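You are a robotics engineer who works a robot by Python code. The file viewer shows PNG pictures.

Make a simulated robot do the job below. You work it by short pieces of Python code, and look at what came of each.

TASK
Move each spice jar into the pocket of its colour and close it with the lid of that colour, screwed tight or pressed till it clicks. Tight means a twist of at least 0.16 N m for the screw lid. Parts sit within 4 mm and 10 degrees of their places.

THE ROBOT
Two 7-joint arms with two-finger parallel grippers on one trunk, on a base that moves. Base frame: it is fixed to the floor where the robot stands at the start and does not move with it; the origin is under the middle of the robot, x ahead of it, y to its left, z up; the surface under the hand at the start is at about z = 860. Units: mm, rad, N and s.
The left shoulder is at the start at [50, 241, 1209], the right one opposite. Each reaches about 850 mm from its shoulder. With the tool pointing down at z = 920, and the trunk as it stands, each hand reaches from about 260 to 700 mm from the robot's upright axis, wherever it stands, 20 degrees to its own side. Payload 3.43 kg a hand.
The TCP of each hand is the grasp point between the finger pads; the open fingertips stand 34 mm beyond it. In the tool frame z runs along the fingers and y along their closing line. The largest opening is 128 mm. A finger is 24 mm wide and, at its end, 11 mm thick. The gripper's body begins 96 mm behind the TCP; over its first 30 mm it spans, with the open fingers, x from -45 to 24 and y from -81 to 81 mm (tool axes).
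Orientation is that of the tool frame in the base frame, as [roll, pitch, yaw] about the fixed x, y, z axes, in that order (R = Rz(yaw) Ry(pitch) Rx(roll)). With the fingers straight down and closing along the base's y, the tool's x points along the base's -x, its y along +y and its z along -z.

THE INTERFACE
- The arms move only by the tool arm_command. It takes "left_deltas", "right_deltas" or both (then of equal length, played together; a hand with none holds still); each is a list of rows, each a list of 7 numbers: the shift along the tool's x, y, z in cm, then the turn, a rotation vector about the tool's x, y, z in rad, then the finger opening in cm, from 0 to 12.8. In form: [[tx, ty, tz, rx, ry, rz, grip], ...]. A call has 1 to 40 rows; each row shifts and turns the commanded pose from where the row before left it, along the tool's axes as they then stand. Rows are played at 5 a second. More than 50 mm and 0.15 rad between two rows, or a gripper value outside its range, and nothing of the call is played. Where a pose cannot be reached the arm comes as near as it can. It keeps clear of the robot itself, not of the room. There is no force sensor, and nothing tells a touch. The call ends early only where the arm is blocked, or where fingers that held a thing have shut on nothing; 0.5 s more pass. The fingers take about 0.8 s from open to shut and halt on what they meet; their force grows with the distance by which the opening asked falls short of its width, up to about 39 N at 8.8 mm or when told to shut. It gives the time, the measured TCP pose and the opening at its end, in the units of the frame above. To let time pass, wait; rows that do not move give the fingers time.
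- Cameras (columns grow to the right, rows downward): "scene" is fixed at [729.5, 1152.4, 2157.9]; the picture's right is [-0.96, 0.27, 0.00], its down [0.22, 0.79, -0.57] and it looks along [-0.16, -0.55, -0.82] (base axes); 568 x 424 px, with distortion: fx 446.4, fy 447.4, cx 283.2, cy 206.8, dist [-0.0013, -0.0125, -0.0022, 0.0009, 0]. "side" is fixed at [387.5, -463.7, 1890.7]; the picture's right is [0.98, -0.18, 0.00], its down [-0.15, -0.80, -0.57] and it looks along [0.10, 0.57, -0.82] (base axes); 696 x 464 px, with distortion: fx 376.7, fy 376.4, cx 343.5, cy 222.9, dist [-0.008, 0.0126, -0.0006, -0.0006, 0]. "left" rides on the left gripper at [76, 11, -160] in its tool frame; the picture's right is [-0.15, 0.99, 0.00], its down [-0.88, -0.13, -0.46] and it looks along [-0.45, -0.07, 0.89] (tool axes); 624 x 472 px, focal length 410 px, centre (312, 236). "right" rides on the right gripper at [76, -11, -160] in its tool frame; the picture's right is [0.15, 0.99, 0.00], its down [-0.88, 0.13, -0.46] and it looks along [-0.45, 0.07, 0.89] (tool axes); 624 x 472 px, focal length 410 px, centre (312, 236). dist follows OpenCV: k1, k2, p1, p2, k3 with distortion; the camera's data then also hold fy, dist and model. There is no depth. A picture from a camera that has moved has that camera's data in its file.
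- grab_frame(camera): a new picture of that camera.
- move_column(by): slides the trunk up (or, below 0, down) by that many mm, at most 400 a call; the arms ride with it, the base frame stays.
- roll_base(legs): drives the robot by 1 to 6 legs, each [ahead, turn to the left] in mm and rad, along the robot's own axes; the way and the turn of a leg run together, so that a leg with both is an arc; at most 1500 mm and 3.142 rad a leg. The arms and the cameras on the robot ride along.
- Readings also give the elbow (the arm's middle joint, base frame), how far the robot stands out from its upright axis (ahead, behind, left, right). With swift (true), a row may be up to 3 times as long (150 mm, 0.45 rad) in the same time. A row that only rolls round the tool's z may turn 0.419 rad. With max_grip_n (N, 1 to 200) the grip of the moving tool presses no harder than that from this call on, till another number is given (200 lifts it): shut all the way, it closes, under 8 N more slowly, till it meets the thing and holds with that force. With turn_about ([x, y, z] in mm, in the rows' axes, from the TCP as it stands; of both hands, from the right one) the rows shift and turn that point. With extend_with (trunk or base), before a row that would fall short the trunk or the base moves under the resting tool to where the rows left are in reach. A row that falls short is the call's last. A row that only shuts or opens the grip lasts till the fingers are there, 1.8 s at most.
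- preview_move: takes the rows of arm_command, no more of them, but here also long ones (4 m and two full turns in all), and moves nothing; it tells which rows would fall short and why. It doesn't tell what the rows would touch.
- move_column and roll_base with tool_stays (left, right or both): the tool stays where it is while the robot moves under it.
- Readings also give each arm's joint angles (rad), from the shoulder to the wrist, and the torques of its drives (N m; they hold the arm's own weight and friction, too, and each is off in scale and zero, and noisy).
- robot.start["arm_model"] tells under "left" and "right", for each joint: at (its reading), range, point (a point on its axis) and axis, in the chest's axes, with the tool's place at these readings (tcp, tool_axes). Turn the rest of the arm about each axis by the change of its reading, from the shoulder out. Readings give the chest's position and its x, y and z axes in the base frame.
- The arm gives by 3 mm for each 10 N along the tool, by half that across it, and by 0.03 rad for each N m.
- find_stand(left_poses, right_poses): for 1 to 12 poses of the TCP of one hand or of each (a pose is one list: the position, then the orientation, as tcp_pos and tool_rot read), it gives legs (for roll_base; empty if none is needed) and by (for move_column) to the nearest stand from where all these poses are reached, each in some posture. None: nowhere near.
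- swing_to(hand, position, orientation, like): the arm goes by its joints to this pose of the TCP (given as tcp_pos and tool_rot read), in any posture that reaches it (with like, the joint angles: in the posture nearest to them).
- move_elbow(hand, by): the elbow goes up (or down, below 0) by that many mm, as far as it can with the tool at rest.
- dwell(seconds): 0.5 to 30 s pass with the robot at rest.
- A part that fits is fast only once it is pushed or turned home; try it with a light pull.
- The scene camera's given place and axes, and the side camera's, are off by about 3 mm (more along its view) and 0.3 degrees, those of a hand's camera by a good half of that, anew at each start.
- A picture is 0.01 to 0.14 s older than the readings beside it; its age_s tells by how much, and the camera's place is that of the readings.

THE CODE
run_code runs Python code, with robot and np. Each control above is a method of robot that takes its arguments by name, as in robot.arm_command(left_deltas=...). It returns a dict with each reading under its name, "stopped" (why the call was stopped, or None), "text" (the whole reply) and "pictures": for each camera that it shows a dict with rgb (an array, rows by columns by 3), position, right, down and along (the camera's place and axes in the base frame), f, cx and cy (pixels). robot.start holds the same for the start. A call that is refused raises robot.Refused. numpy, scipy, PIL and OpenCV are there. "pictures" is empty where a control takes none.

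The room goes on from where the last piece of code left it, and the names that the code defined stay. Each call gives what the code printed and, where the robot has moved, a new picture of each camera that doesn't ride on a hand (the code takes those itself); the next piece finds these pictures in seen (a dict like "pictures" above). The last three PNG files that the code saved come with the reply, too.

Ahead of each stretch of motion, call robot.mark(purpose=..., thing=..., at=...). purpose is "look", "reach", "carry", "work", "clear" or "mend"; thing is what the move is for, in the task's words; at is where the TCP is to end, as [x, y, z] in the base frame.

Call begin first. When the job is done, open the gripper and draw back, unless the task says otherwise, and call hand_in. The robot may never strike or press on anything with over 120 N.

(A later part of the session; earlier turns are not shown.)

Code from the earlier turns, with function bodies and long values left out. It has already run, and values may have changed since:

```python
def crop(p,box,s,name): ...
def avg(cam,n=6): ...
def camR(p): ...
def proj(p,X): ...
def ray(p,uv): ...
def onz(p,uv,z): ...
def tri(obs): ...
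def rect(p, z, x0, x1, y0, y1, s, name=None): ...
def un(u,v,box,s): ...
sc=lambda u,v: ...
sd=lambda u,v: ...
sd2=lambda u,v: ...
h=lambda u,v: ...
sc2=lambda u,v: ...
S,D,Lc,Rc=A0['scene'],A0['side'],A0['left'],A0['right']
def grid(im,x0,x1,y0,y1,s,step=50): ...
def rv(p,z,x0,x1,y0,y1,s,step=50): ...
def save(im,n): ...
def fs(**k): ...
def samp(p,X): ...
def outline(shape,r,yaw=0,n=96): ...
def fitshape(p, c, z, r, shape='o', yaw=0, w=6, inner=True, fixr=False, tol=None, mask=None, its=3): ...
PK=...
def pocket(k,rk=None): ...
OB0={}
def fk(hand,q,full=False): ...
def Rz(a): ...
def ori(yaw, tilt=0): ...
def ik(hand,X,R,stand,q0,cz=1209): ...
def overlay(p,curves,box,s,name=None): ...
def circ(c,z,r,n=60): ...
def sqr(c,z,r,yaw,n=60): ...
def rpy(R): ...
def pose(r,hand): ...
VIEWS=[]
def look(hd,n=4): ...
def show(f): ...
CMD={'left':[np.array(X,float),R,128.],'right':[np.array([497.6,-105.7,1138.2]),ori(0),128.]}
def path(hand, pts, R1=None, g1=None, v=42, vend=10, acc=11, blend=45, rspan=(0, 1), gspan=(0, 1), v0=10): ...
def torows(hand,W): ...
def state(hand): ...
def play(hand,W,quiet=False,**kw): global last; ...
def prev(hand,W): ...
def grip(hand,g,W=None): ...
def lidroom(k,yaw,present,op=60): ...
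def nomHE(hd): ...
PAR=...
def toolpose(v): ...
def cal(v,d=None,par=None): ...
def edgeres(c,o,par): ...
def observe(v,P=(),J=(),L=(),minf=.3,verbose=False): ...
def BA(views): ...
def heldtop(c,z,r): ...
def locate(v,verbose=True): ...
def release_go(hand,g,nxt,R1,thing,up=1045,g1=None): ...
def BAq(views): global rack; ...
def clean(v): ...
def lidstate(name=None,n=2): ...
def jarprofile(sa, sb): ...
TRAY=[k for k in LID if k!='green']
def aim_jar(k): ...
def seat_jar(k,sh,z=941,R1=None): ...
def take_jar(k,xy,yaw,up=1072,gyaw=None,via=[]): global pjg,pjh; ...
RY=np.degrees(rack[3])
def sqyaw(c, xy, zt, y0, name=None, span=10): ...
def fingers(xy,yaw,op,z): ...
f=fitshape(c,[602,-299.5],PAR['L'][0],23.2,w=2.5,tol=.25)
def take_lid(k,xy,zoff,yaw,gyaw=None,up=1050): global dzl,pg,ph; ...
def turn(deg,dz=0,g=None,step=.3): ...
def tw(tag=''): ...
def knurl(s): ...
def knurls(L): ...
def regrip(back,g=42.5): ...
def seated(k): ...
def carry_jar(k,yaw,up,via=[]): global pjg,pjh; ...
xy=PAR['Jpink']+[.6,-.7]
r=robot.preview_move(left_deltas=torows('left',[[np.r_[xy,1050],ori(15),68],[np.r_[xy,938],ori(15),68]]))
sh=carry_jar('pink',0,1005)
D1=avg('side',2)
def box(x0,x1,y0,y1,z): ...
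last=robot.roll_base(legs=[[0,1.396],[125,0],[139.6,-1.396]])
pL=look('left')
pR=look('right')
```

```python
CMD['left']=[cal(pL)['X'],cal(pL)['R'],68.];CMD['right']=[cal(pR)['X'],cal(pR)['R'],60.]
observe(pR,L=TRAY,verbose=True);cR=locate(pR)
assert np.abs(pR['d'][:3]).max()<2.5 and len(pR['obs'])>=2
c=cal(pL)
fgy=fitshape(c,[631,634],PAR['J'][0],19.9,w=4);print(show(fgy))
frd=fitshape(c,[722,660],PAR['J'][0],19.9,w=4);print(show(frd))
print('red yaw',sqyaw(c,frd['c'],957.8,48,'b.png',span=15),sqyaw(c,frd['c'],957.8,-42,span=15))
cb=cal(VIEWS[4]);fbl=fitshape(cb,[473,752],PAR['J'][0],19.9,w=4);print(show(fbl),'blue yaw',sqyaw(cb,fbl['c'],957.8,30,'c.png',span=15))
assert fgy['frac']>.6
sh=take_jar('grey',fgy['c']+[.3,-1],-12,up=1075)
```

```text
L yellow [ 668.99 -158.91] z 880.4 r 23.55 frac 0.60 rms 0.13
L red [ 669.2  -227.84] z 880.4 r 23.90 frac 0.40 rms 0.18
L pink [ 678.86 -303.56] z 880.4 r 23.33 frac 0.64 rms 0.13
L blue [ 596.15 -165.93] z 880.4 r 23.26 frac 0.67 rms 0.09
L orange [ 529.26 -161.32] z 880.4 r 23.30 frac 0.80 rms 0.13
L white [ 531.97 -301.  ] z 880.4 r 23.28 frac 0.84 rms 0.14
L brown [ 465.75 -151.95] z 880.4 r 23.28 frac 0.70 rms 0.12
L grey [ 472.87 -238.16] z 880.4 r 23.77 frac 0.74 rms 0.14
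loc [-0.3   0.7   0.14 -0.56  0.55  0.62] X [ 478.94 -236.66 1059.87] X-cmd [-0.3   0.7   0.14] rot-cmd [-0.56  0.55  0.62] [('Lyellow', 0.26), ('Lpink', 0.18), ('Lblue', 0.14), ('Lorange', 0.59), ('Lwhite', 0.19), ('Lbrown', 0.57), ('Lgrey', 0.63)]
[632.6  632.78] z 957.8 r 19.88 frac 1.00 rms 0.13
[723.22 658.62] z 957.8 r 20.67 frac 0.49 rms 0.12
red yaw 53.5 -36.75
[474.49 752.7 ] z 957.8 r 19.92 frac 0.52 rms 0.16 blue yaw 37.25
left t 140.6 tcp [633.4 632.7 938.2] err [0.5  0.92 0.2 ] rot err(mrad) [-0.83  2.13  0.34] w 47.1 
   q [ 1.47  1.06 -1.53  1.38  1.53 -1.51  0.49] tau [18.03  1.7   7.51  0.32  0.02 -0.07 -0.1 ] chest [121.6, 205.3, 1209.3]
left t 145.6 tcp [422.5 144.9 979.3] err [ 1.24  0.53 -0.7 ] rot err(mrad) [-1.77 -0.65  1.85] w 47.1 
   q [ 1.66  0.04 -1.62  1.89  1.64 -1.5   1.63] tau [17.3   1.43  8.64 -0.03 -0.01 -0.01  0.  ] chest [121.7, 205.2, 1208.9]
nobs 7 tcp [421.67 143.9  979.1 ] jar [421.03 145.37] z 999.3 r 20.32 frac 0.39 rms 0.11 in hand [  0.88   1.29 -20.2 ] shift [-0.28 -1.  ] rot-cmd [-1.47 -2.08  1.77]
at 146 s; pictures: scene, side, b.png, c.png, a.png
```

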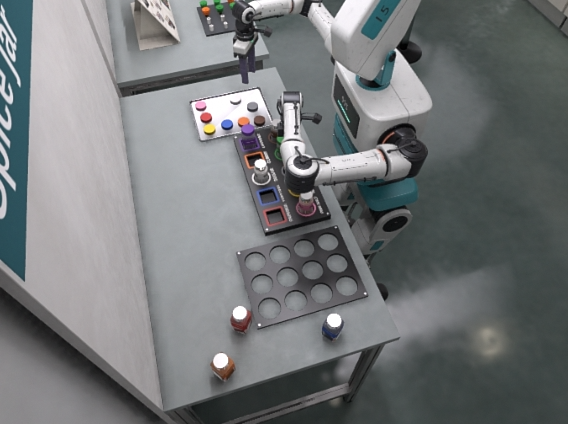

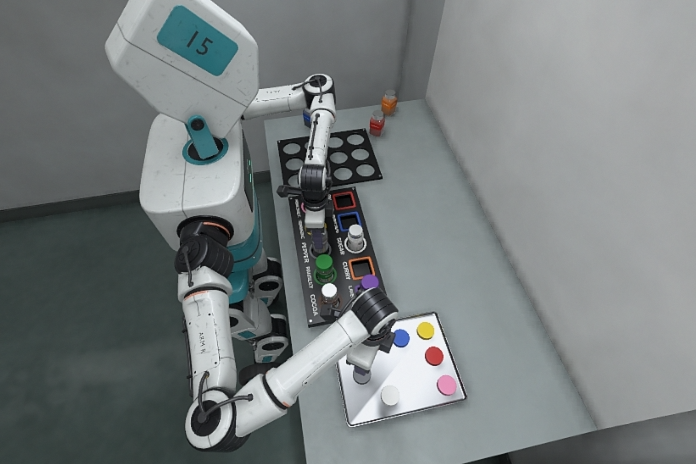

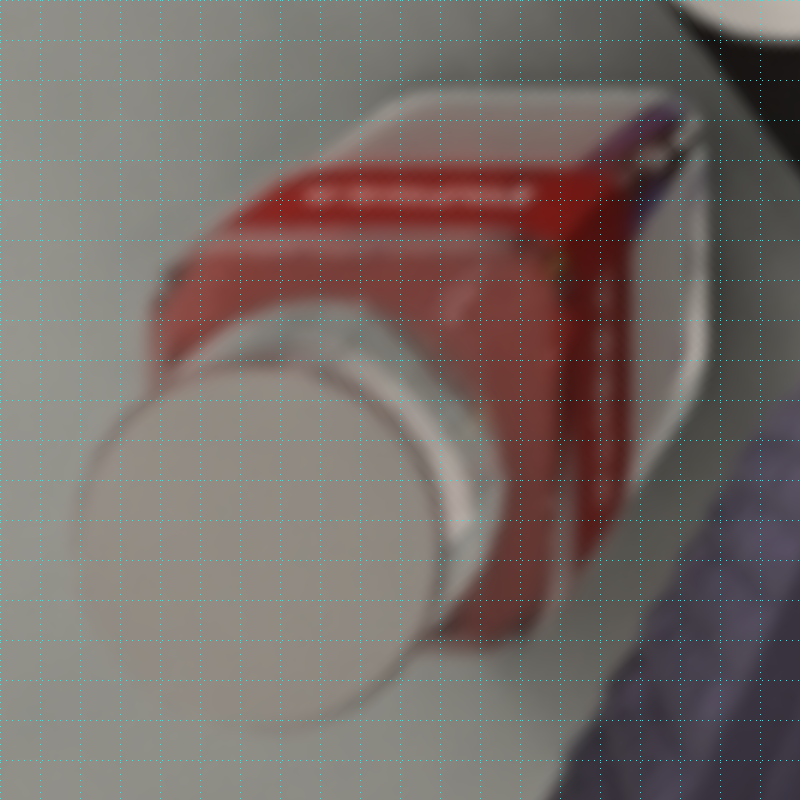

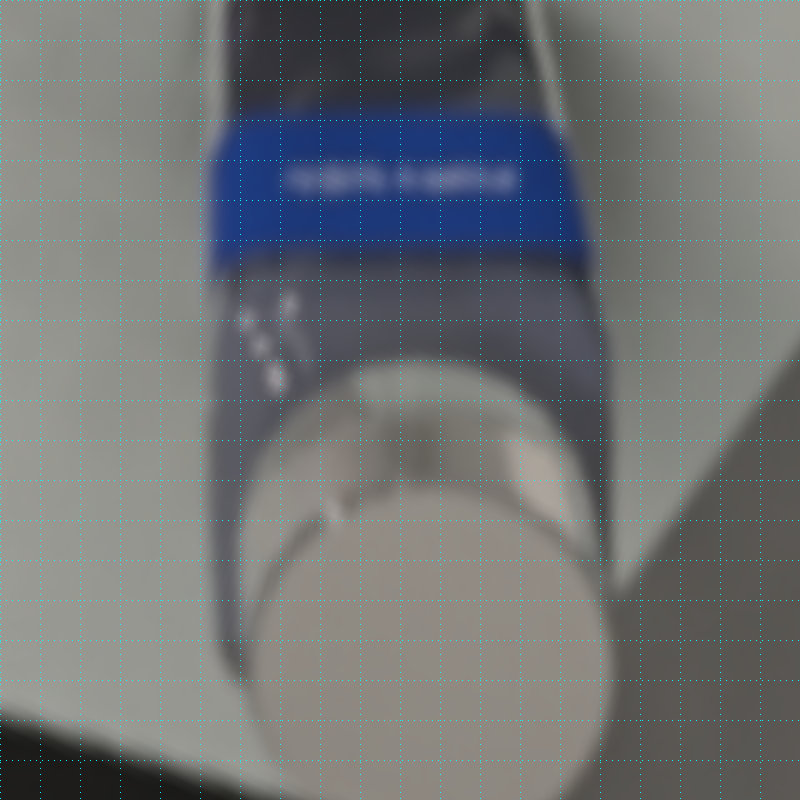

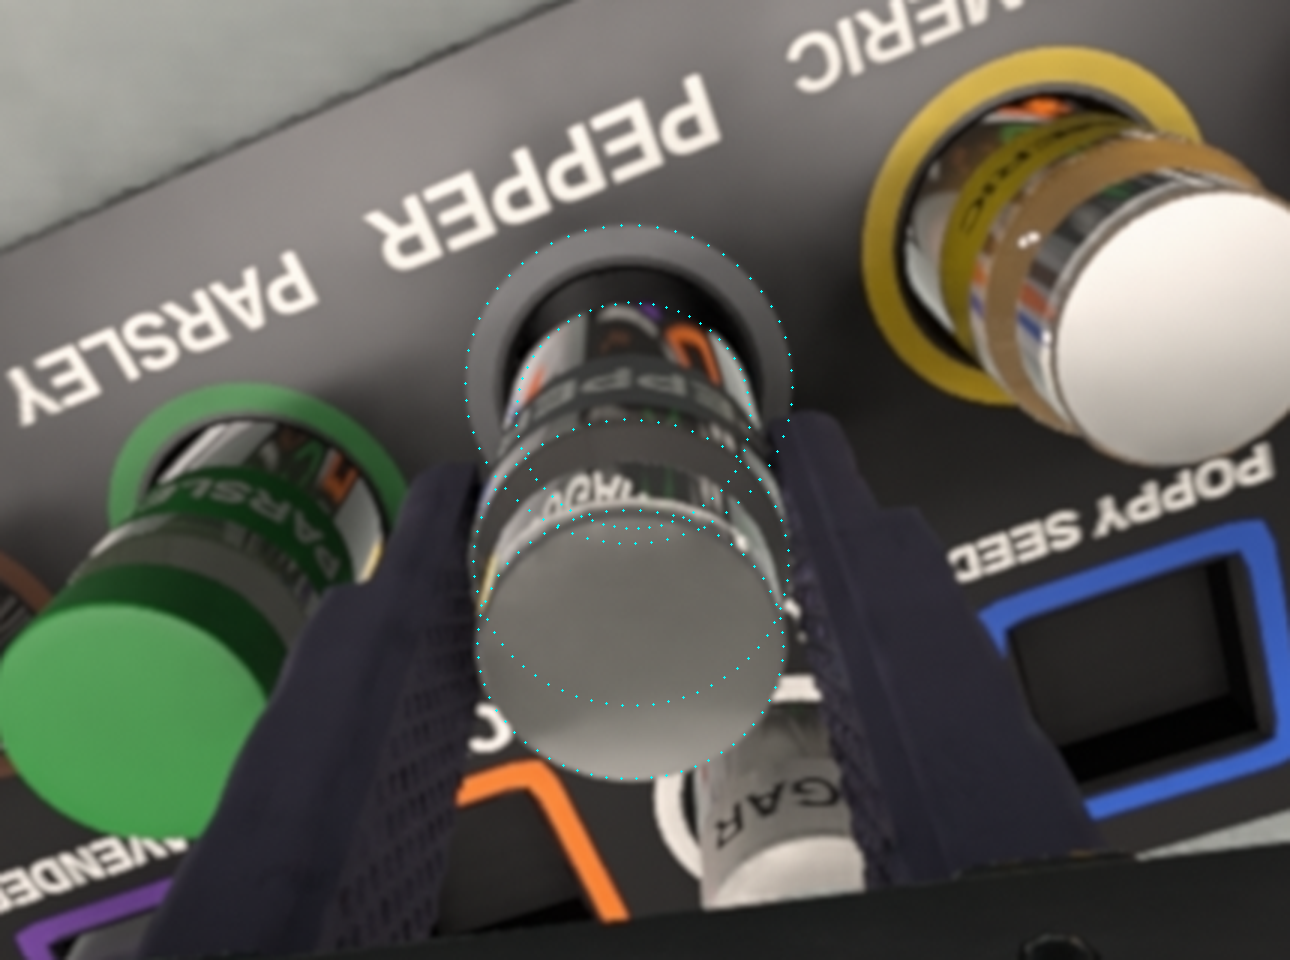

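```python
seat_jar('grey',sh);seated('grey')
release_go('left',66,[475,752,1020],ori(37.2),('grey spice jar','blue spice jar'),up=1050,g1=72)
def square_jar(k,xy,y0):
    global pL
    pL=look('left');c=cal(pL);f=fitshape(c,xy,PAR['J'][0],19.9,w=3.5);ya=sqyaw(c,f['c'],957.8,y0,'b.png');print(show(f),ya,c['X']-CMD['left'][0])
    assert f['frac']>.5 and abs(ya-y0)<3
    a=np.radians(ya)
    sh=take_jar(k,f['c']-(c['X']-CMD['left'][0])[:2]*.6-1.2*np.array([-np.sin(a),np.cos(a)]),RY,up=1005,gyaw=ya)
    c=cal(pjh);f=heldtop(c,c['X'][2]+20.2,20.3);yj=sqyaw(c,f['c'],f['z'],RY,'c.png');print('jar yaw',yj,'rack',RY)
    return sh,yj
sh,yj=square_jar('blue',[474.5,752.7],37.2)
```

```text
left t 146.9 tcp [421.5 144.5 944. ] err [0.52 1.12 3.  ] rot err(mrad) [-0.61 -0.89  1.85] w 47.1 
   q [ 1.59  0.03 -1.68  1.88  1.56 -1.46  1.64] tau [15.49 -0.57  6.36 -0.14  0.01  0.02 -0.06] chest [121.3, 205.4, 1209.0]
seated grey 5 [419.8  144.43] z 963.4 r 20.38 frac 0.38 rms 0.06 [420.76 144.37 885.24]
left t 152.1 tcp [ 473.1  753.8 1020.7] err [-1.9  1.8  0.7] rot err(mrad) [-3.88  0.82  3.33] w 72.2 
   q [ 1.56  1.63 -1.41  1.7   1.59 -1.72  0.73] tau [ 8.11  0.69  7.56  0.33 -0.14  0.01 -0.07] chest [121.6, 205.3, 1209.7]
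[473.51 753.13] z 957.8 r 19.86 frac 0.81 rms 0.17 38.45 [-1.8   1.21  0.24]
left t 154.7 tcp [474.7 753.4 937.9] err [-0.64  1.94 -0.1 ] rot err(mrad) [-1.4   2.72  0.51] w 47.5 
   q [ 1.41  1.63 -1.53  1.71  1.57 -1.46  0.76] tau [ 8.31  2.54  8.01 -0.08  0.01 -0.09 -0.08] chest [121.6, 205.3, 1209.7]
left t 159.0 tcp [532.6 235.  980.8] err [1.26 0.22 0.8 ] rot err(mrad) [-0.57 -1.01  4.5 ] w 47.5 
   q [ 1.53  0.34 -1.51  1.77  1.54 -1.63  1.46] tau [21.19  0.16  8.96  0.31 -0.09  0.06 -0.04] chest [121.9, 206.0, 1209.0]
nobs 4 tcp [531.82 233.98 979.59] jar [530.66 235.31] z 999.8 r 20.37 frac 0.48 rms 0.08 in hand [  1.13   1.4  -20.2 ] shift [ 0.18 -0.53] rot-cmd [2.2  0.32 5.67]
jar yaw 0.7083011053141008 rack 1.2083011053141008
at 159 s; pictures: scene, side, b.png, a.png, c.png
```

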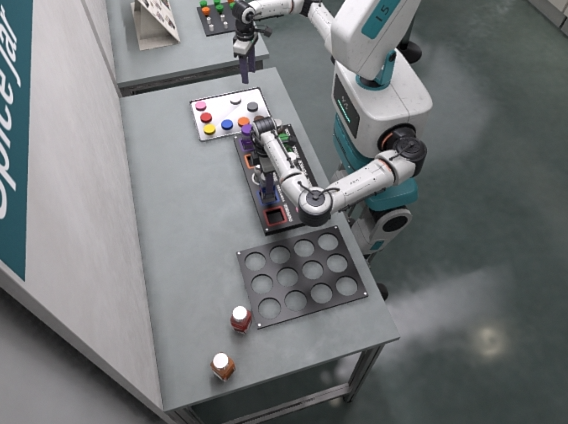

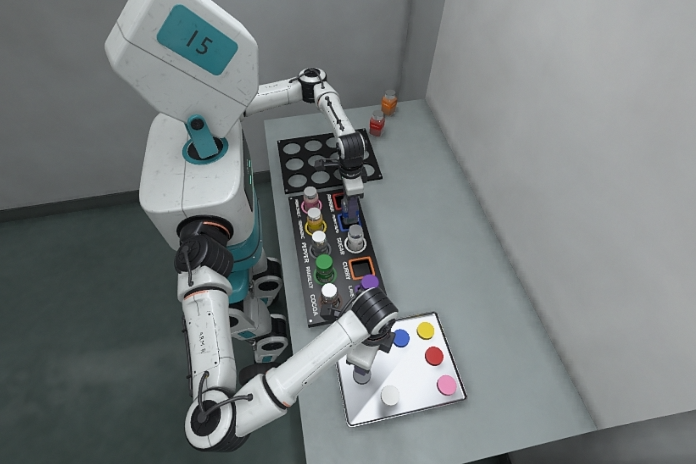

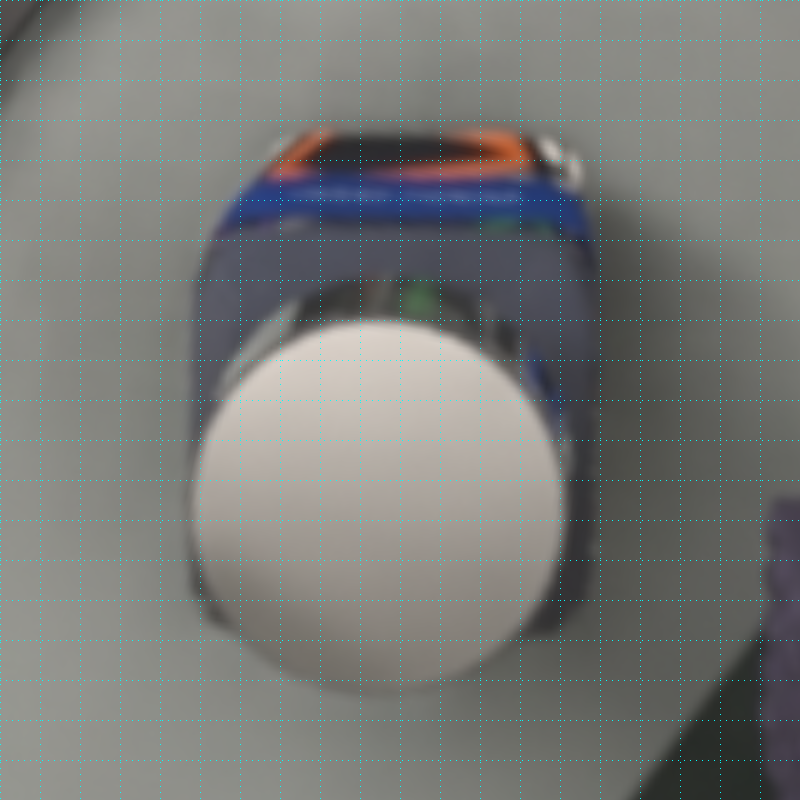

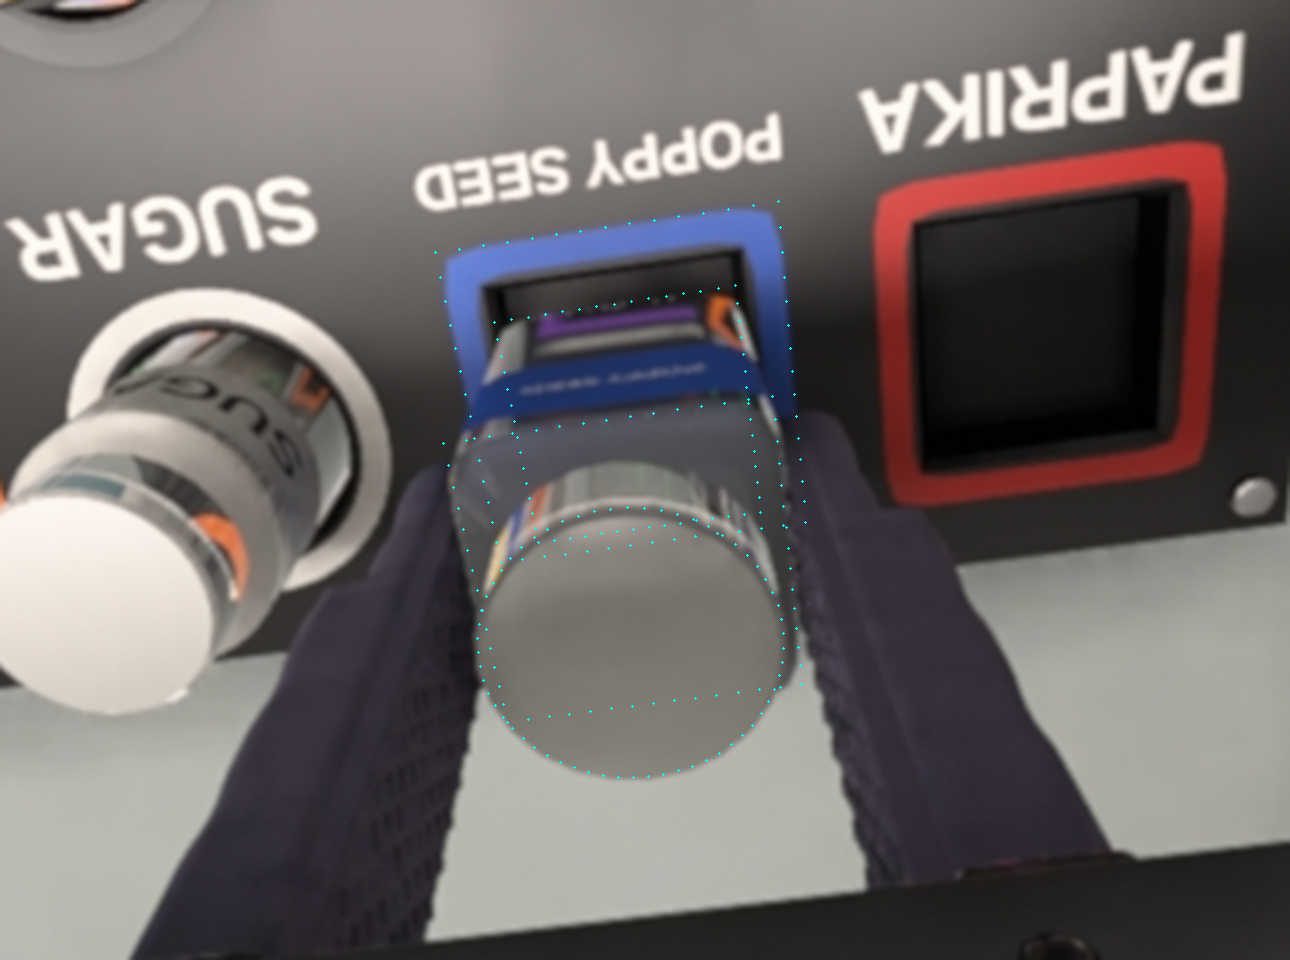

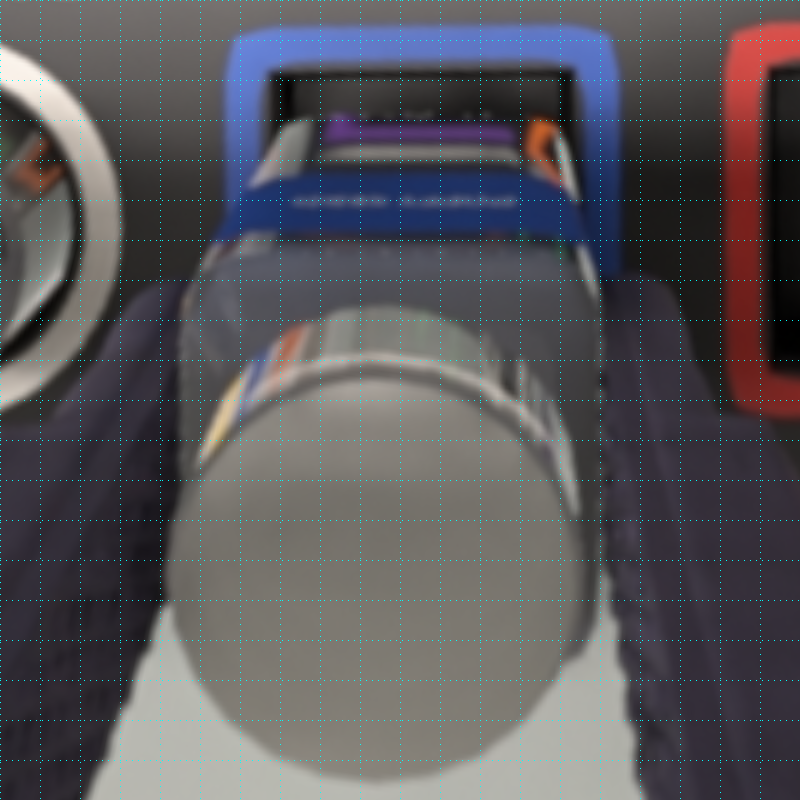

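```python
seat_jar('blue',sh+[.5,0],R1=ori(RY+.4));seated('blue')
xy=np.array([723.5,658.5])
r=robot.preview_move(left_deltas=torows('left',[[np.r_[xy,1045],ori(53.5),68],[np.r_[xy,938],ori(53.5),68]]));print(r['text'])
assert r['text'].startswith('every row')
release_go('left',66,np.r_[xy,1030],ori(53.5),('blue spice jar','red spice jar'),up=1045,g1=72)
sh,yj=square_jar('red',xy,53.5)
pO=pL;crop(pO,(0,0,624,472),2,'b.png')
```

```text
left t 160.2 tcp [531.7 235.2 943.3] err [-0.32  0.96  2.3 ] rot err(mrad) [-0.62  0.98 -2.48] w 47.5 
   q [ 1.47  0.34 -1.55  1.76  1.47 -1.58  1.46] tau [17.1  -1.08  6.74  0.29 -0.16  0.2  -0.08] chest [121.5, 206.0, 1209.2]
seated blue 4 [530.73 235.83] z 963.2 r 20.36 frac 0.51 rms 0.08 [530.84 234.78 885.24]
every row is in reach
left t 164.9 tcp [ 722.8  660.3 1030.9] err [-0.7  1.8  0.9] rot err(mrad) [ 1.26 -1.67 -0.16] w 71.5 
   q [ 1.62  0.68 -1.43  0.63  1.46 -1.71  0.88] tau [22.69 -0.15  4.28  1.28 -0.05  0.02 -0.04] chest [122.1, 206.0, 1212.6]
[722.35 659.04] z 957.8 r 19.58 frac 0.90 rms 0.14 62.25 [-0.87  1.92  0.1 ]
Traceback (most recent call last):
  File "code44", line 7, in <module>
    sh,yj=square_jar('red',xy,53.5)
          ~~~~~~~~~~^^^^^^^^^^^^^^^
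  File "code43", line 7, in square_jar
    assert f['frac']>.5 and abs(ya-y0)<3
           ^^^^^^^^^^^^^^^^^^^^^^^^^^^^^
AssertionError
at 165 s; pictures: scene, side, b.png
```

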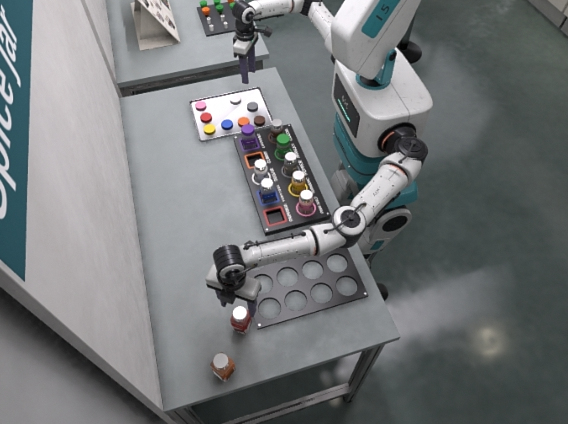

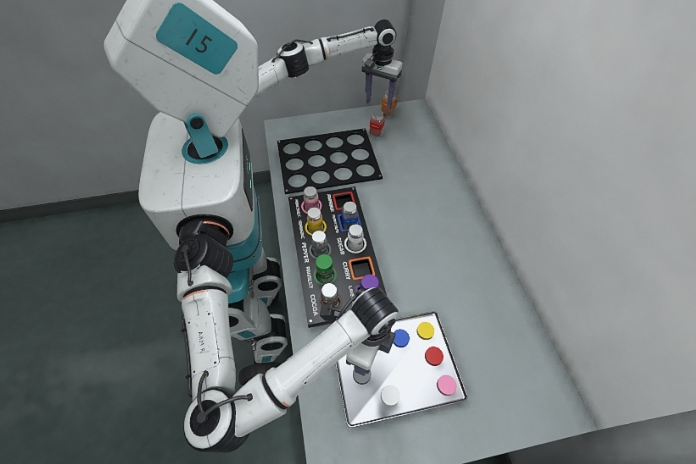

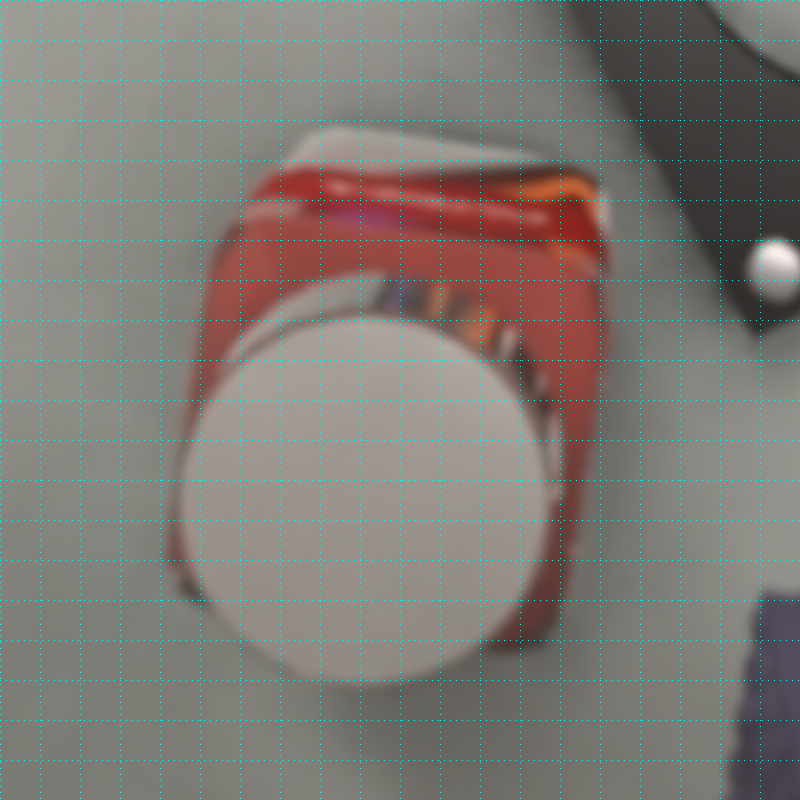

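```python
pO=pL;crop(pO,(0,0,624,472),2,'b.png')
a=np.radians(53.5)
sh=take_jar('red',np.array([722.35,659.04])-np.array([-.87,1.92])*.6-1.2*np.array([-np.sin(a),np.cos(a)]),RY,up=1005)
c=cal(pjh);f=heldtop(c,c['X'][2]+20.2,20.3);yj=sqyaw(c,f['c'],f['z'],RY,'c.png',span=5);print('jar yaw',yj,'rack',RY)
```

```text
left t 168.0 tcp [723.3 658.4 937.6] err [-0.54  1.23 -0.4 ] rot err(mrad) [ 1.26 -1.67 -0.16] w 47.7 
   q [ 1.48  0.7  -1.49  0.67  1.51 -1.53  0.9 ] tau [23.3   1.22  4.91  0.58 -0.01 -0.05 -0.06] chest [123.4, 205.2, 1209.7]
time: 169.6
left_tcp_pos: [672.6, 571.4, 1004.9]
left_tool_rot: [-3.14, 0.007, -2.418]
left_gripper_width: 23.3
left_joint angles: [1.569, 0.867, -1.459, 1.271, 1.531, -1.672, 1.129]
left_joint torques: [21.18, -0.49, 7.42, -0.14, -0.04, -0.09, -0.03]
left_elbow: [390.3, 669.5, 1209.9]
right_tcp_pos: [477.9, -237.5, 1059.5]
right_tool_rot: [-3.14, -0.001, 2.527]
right_gripper_width: 60.1
right_joint angles: [1.936, 1.506, -1.667, 1.939, -1.45, 1.813, -2.087]
right_joint torques: [6.6, -5.94, 5.44, -0.39, 0.03, 0.08, 0.21]
right_elbow: [207.0, -342.2, 1221.5]
left joints allow a turn about the tool's z of: [4.014, -1.745]
trunk travel left (down, up): [-381.0, 21.0]
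robot x, y, heading: [123.6, 208.5, -0.006]
stands out: [610.0, 280.0, 526.0, 608.0]
chest position: [123.0, 204.9, 1209.6]
chest axes: [[1.0, -0.0043, 0.0003], [0.0043, 1.0, 0.0003], [-0.0003, -0.0003, 1.0]]
stopped in row 6 (left hand): the held thing left the tool; the commanded pose is now the measured one
Traceback (most recent call last):
  File "code45", line 4, in <module>
    sh=take_jar('red',np.array([722.35,659.04])-np.array([-.87,1.92])*.6-1.2*np.array([-np.sin(a),np.cos(a)]),RY,up=1005)
  File "code28", line 13, in take_jar
    play('left',path('left',pts,R1=ori(yaw),blend=[32]+[100]*len(via)+[32],rspan=(L[0]/L.sum()*.7,1-L[-1]/L.sum()*.7),acc=8,v0=6))
    ~~~~^^^^^^^^^^^^^^^^^^^^^^^^^^^^^^^^^^^^^^^^^^^^^^^^^^^^^^^^^^^^^^^^^^^^^^^^^^^^^^^^^^^^^^^^^^^^^^^^^^^^^^^^^^^^^^^^^^^^^^^^^^
  File "code10", line 45, in play
    print(last['text']);raise RuntimeError('stopped: %s'%last['stopped'])
                        ^^^^^^^^^^^^^^^^^^^^^^^^^^^^^^^^^^^^^^^^^^^^^^^^^
RuntimeError: stopped: stopped in row 6 (left hand): the held thing left the tool; the commanded pose is now the measured one
at 170 s; pictures: scene, side, b.png
```

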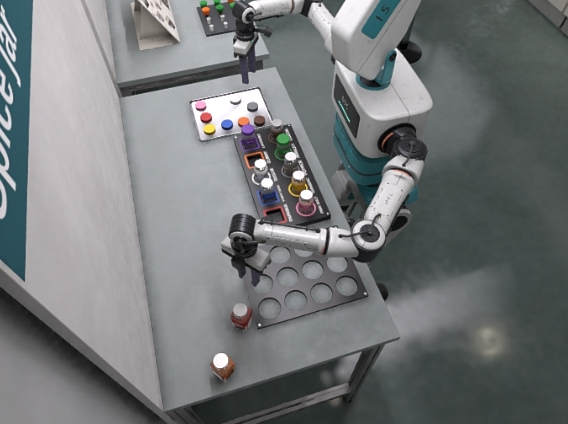

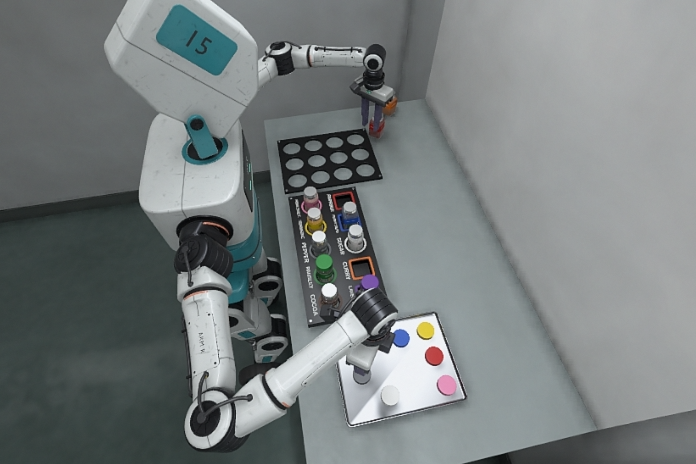

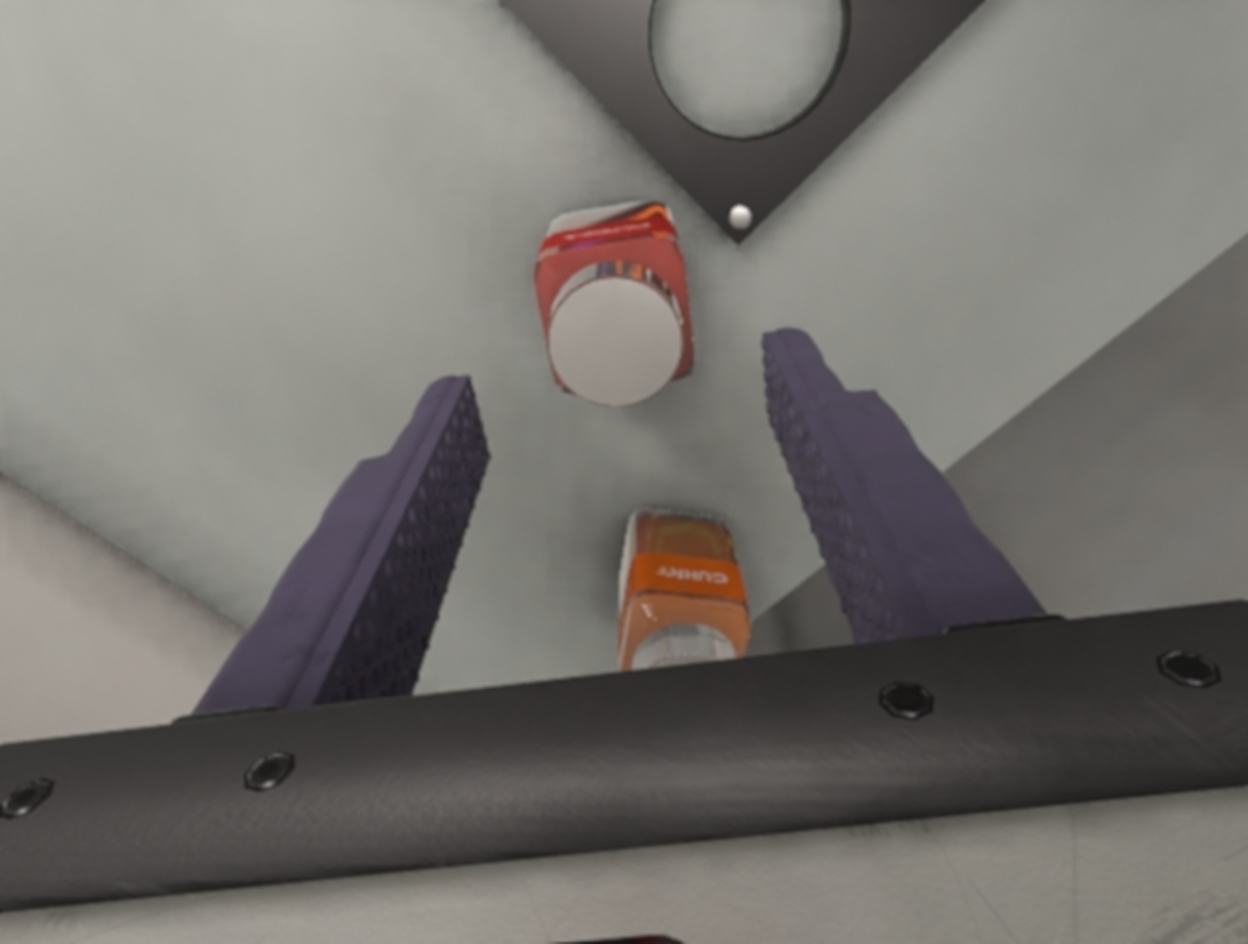

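```python
CMD['left']=[*pose(last,'left'),last['left_gripper_width']]
pl=look('left');crop(pl,(0,0,624,472),2,'a.png')
crop(pjg,(0,0,624,472),2,'b.png')
S1=avg('scene',2);D1=avg('side',2)
save(np.hstack([overlay(q,[],(205,285,275,385),7) for q in (S,seen['scene'],S1)]),'c.png')
```

```text
at 170 s; pictures: a.png, b.png, c.png
```

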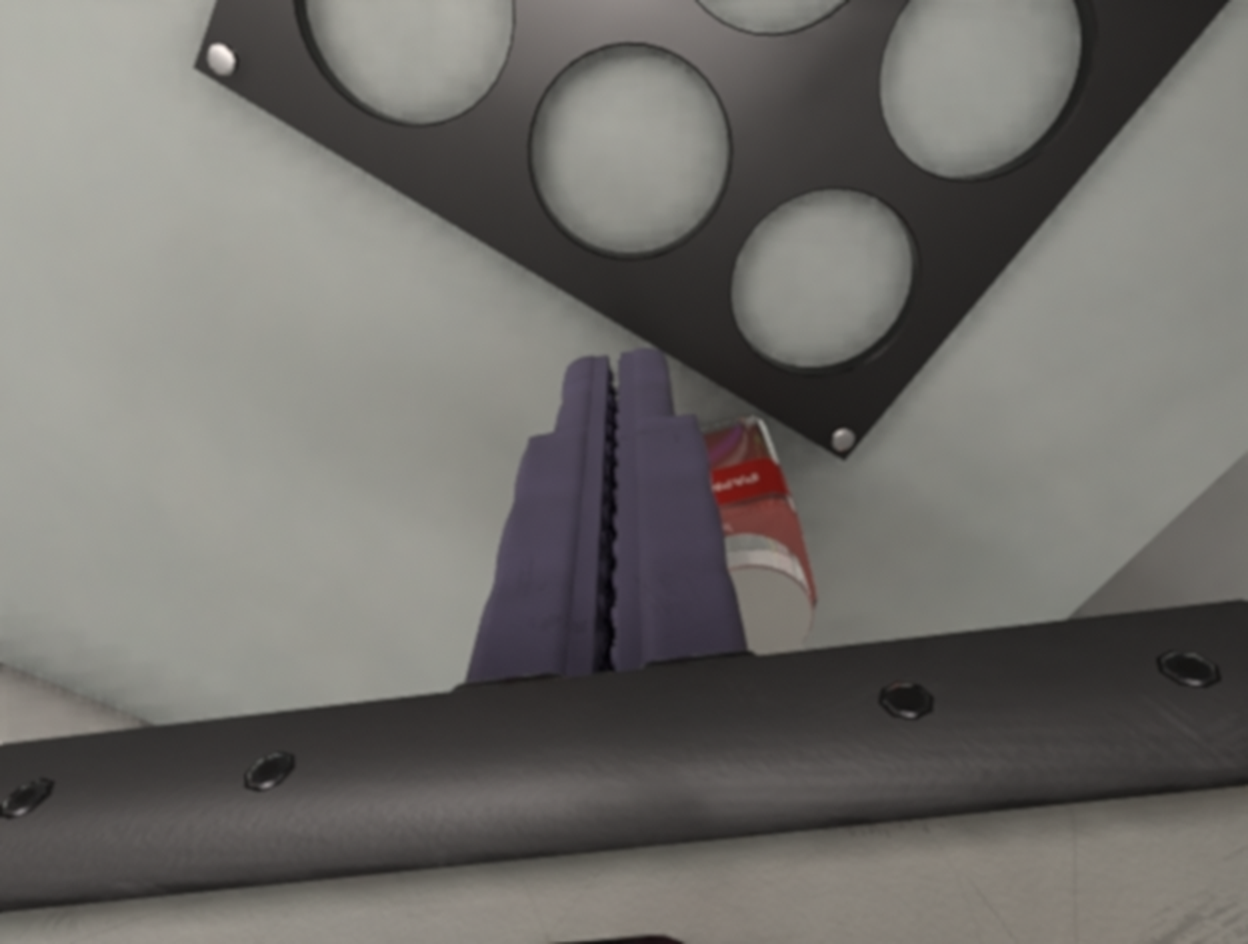

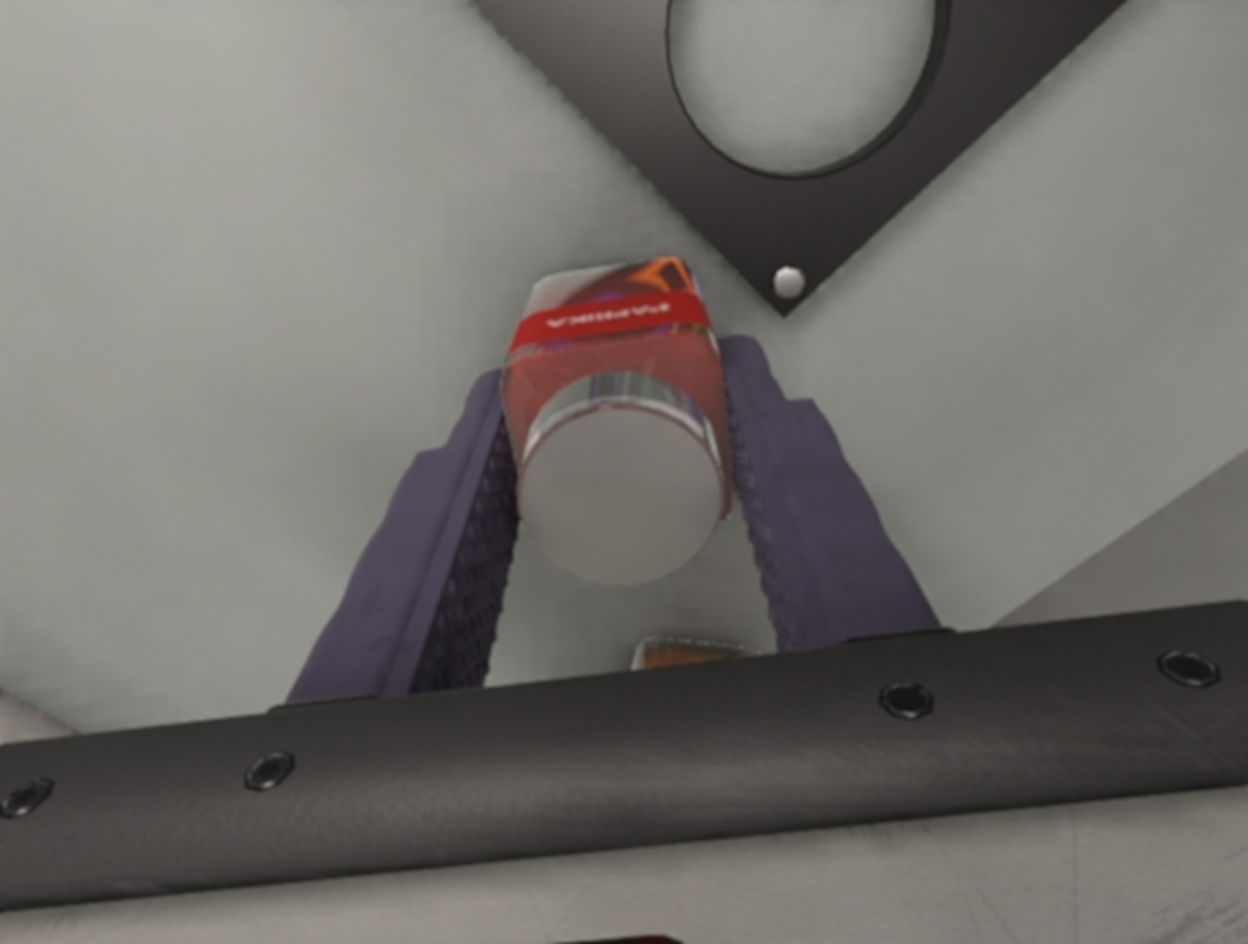

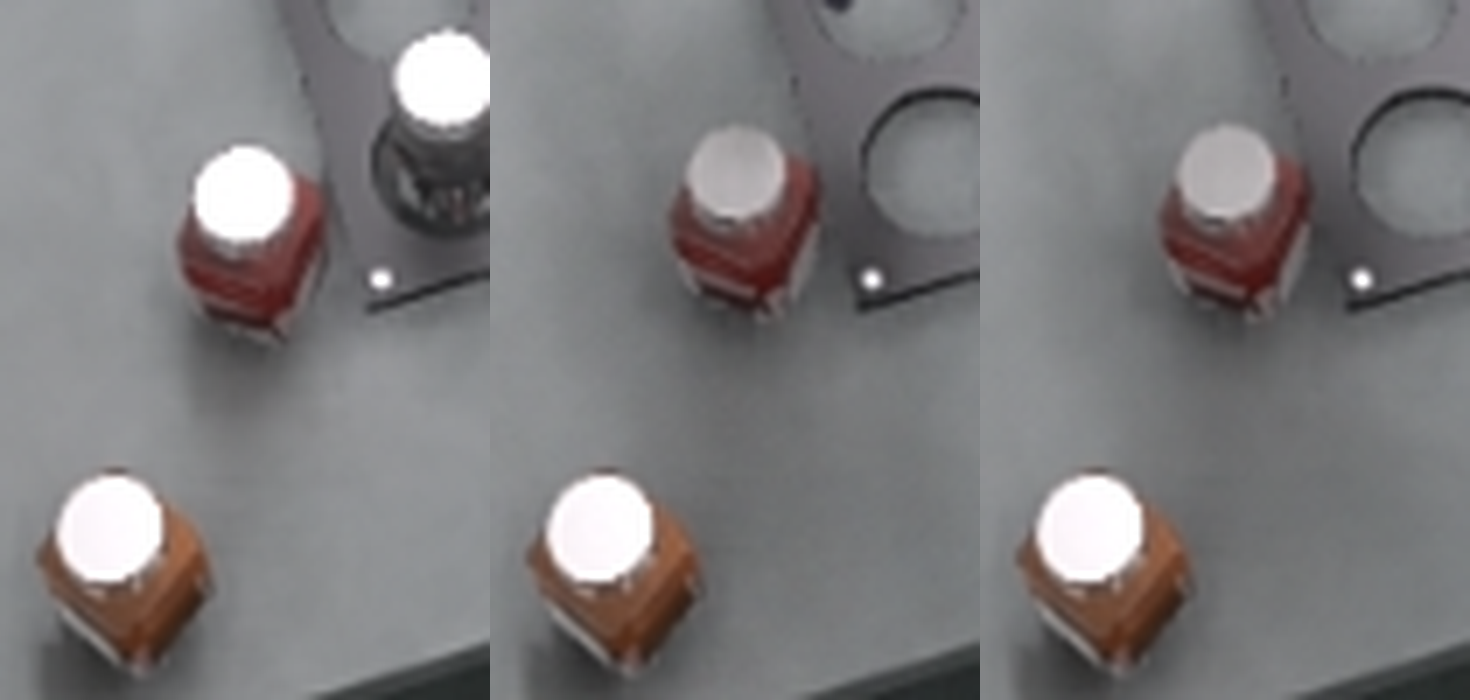

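```python
f1=fitshape(S1,[718,649],959,20,w=5);print(show(f1))
xy=np.array([722.35,659.04])+f1['c']-OB0['scene','J','red']['c'];print(xy)
c=cal(pl);print(show(fitshape(c,xy,957.8,19.9,w=3,fixr=True)))
d=onz(c,h(772,459),905)-onz(c,h(713,471),905);ya=np.degrees(np.arctan2(d[1],d[0]))-90;print(ya)
robot.mark(purpose='mend',thing='red spice jar',at=[xy[0],xy[1],938])
CMD['left'][2]=72
play('left',path('left',[np.r_[xy,1020]],R1=ori(ya),v=20,acc=7))
pL=look('left');c=cal(pL);f=fitshape(c,xy,PAR['J'][0],19.9,w=3.5);ya2=sqyaw(c,f['c'],957.8,ya,'b.png',span=4);print(show(f),ya2,c['X']-CMD['left'][0])
print('orange yaw',sqyaw(cal(pO),[801,774],957.8,38,'c.png',span=10))
```

```text
[713.69 649.63] z 959.0 r 19.63 frac 0.99 rms 0.40
[718.93 650.17]
[718.19 649.51] z 957.8 r 19.90 frac 0.32 rms 0.17
46.14676470531782
left t 171.6 tcp [ 719.   651.2 1020.3] err [0.07 1.03 0.3 ] rot err(mrad) [-3.19  3.9  -4.82] w 72.4 
   q [ 1.61  0.71 -1.45  0.71  1.48 -1.7   0.81] tau [22.33  0.32  4.55  0.98 -0.05  0.04  0.01] chest [123.4, 205.1, 1209.6]
[718.74 649.93] z 957.8 r 19.55 frac 0.90 rms 0.13 50.14676470531782 [ 0.18 -0.01  0.32]
orange yaw 37.0
at 172 s; pictures: scene, side, b.png, c.png
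```

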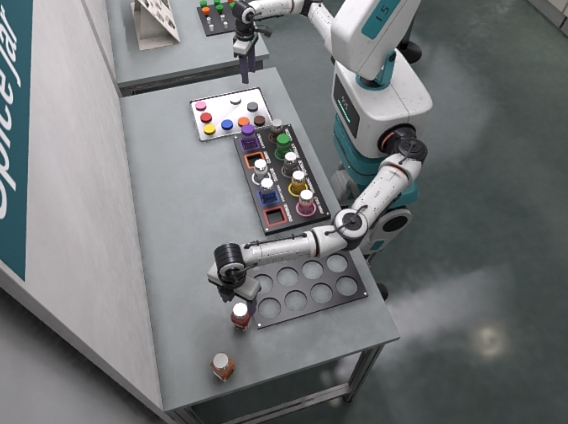

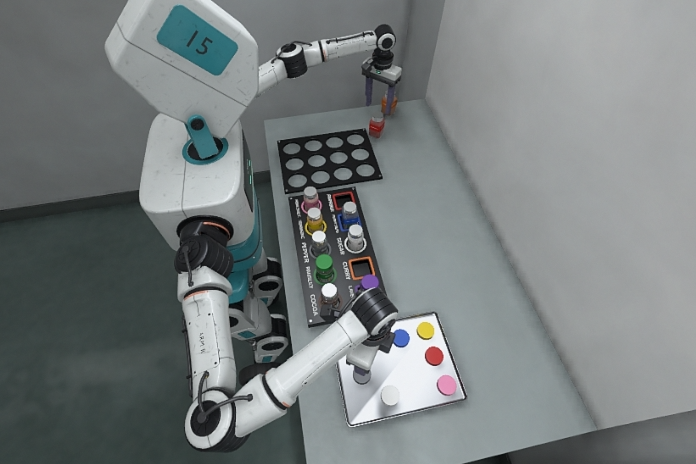

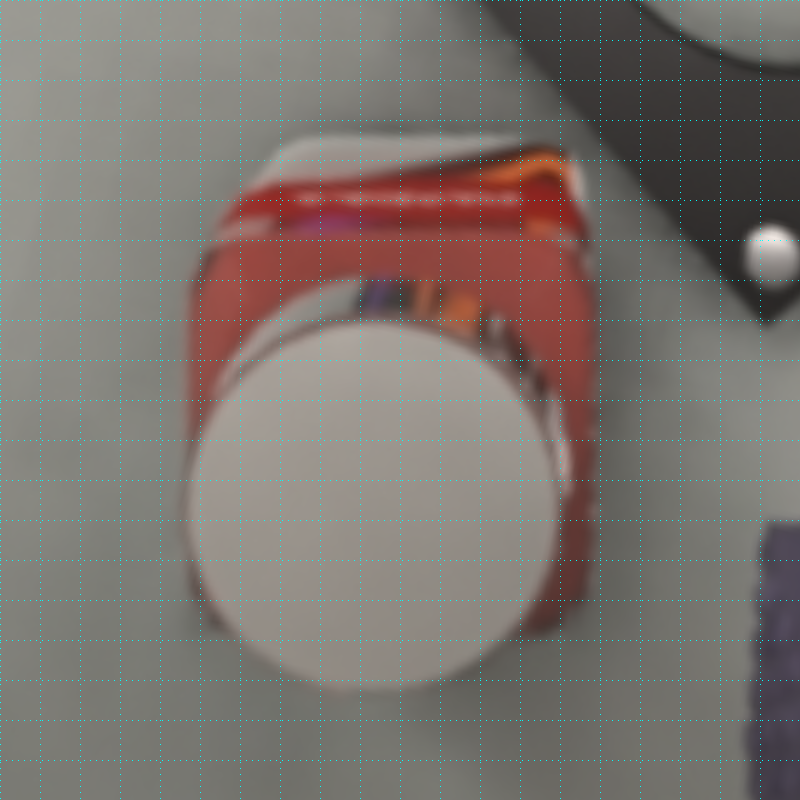

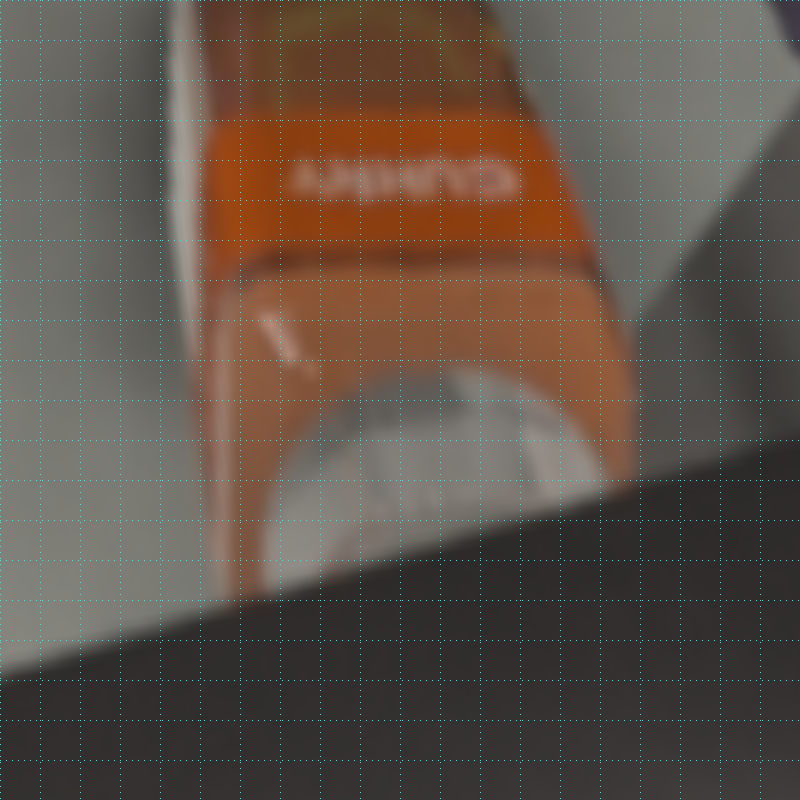

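```python
def lift_then(hand,hgt,pts,**kw):
    # slow straight lift that runs on into the path
    X0,R0,g0=CMD[hand];zs=np.cumsum([3,5,6,7,8,9.]);zs=zs*hgt/zs[-1]
    W=[[X0+[0,0,z],R0,g0] for z in zs]
    CMD[hand]=list(W[-1])
    try: W+=path(hand,pts,v0=16,**kw)
    finally: CMD[hand]=[X0,R0,g0]
    return W
a=np.radians(49.3);X=np.r_[f['c']-1.2*np.array([-np.sin(a),np.cos(a)]),938.]
play('left',grip('left',0,path('left',[[X[0],X[1],1003],X],R1=ori(49.3),rspan=(0,.4),v=28,vend=8,acc=9,blend=12)))
assert 43<last['left_gripper_width']<50
pjg=look('left',2);Pk=pocket('red')
robot.mark(purpose='carry',thing='red spice jar',at=[Pk[0],Pk[1],942])
play('left',lift_then('left',36,[[X[0],X[1],1003],[Pk[0]+.5,Pk[1]-.8,1003],[Pk[0]+.5,Pk[1]-.8,980]],R1=ori(RY),blend=[28,25],rspan=(.03,.95),acc=7))
pjh=look('left');observe(pjh,P=PK);sh=aim_jar('red')
c=cal(pjh);f=heldtop(c,c['X'][2]+20.2,20.3);yj=sqyaw(c,f['c'],f['z'],RY,'c.png',span=5);print('jar yaw',yj,'rack',RY)
```

```text
left t 174.2 tcp [720.  648.2 939.7] err [ 0.35 -0.95  1.7 ] rot err(mrad) [-1.89  2.4   3.14] w 47.4 
   q [ 1.48  0.71 -1.48  0.72  1.5  -1.54  0.88] tau [22.88  0.86  4.93  0.47 -0.01 -0.03 -0.05] chest [123.4, 205.2, 1209.7]
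left t 178.7 tcp [532.1 321.9 981.1] err [ 2.62 -0.12  1.1 ] rot err(mrad) [-5.64  1.87  2.51] w 47.4 
   q [ 1.51  0.61 -1.48  1.93  1.55 -1.64  1.35] tau [19.66  0.04  8.49  0.01 -0.07  0.01  0.01] chest [123.5, 205.2, 1209.2]
nobs 4 tcp [530.52 320.97 980.56] jar [529.16 322.5 ] z 1000.8 r 20.22 frac 0.49 rms 0.08 in hand [  1.38   1.47 -20.2 ] shift [-0.18  0.32] rot-cmd [-4.69  2.78  1.81]
jar yaw 1.7083011053141008 rack 1.2083011053141008
at 179 s; pictures: scene, side, a.png, c.png
```

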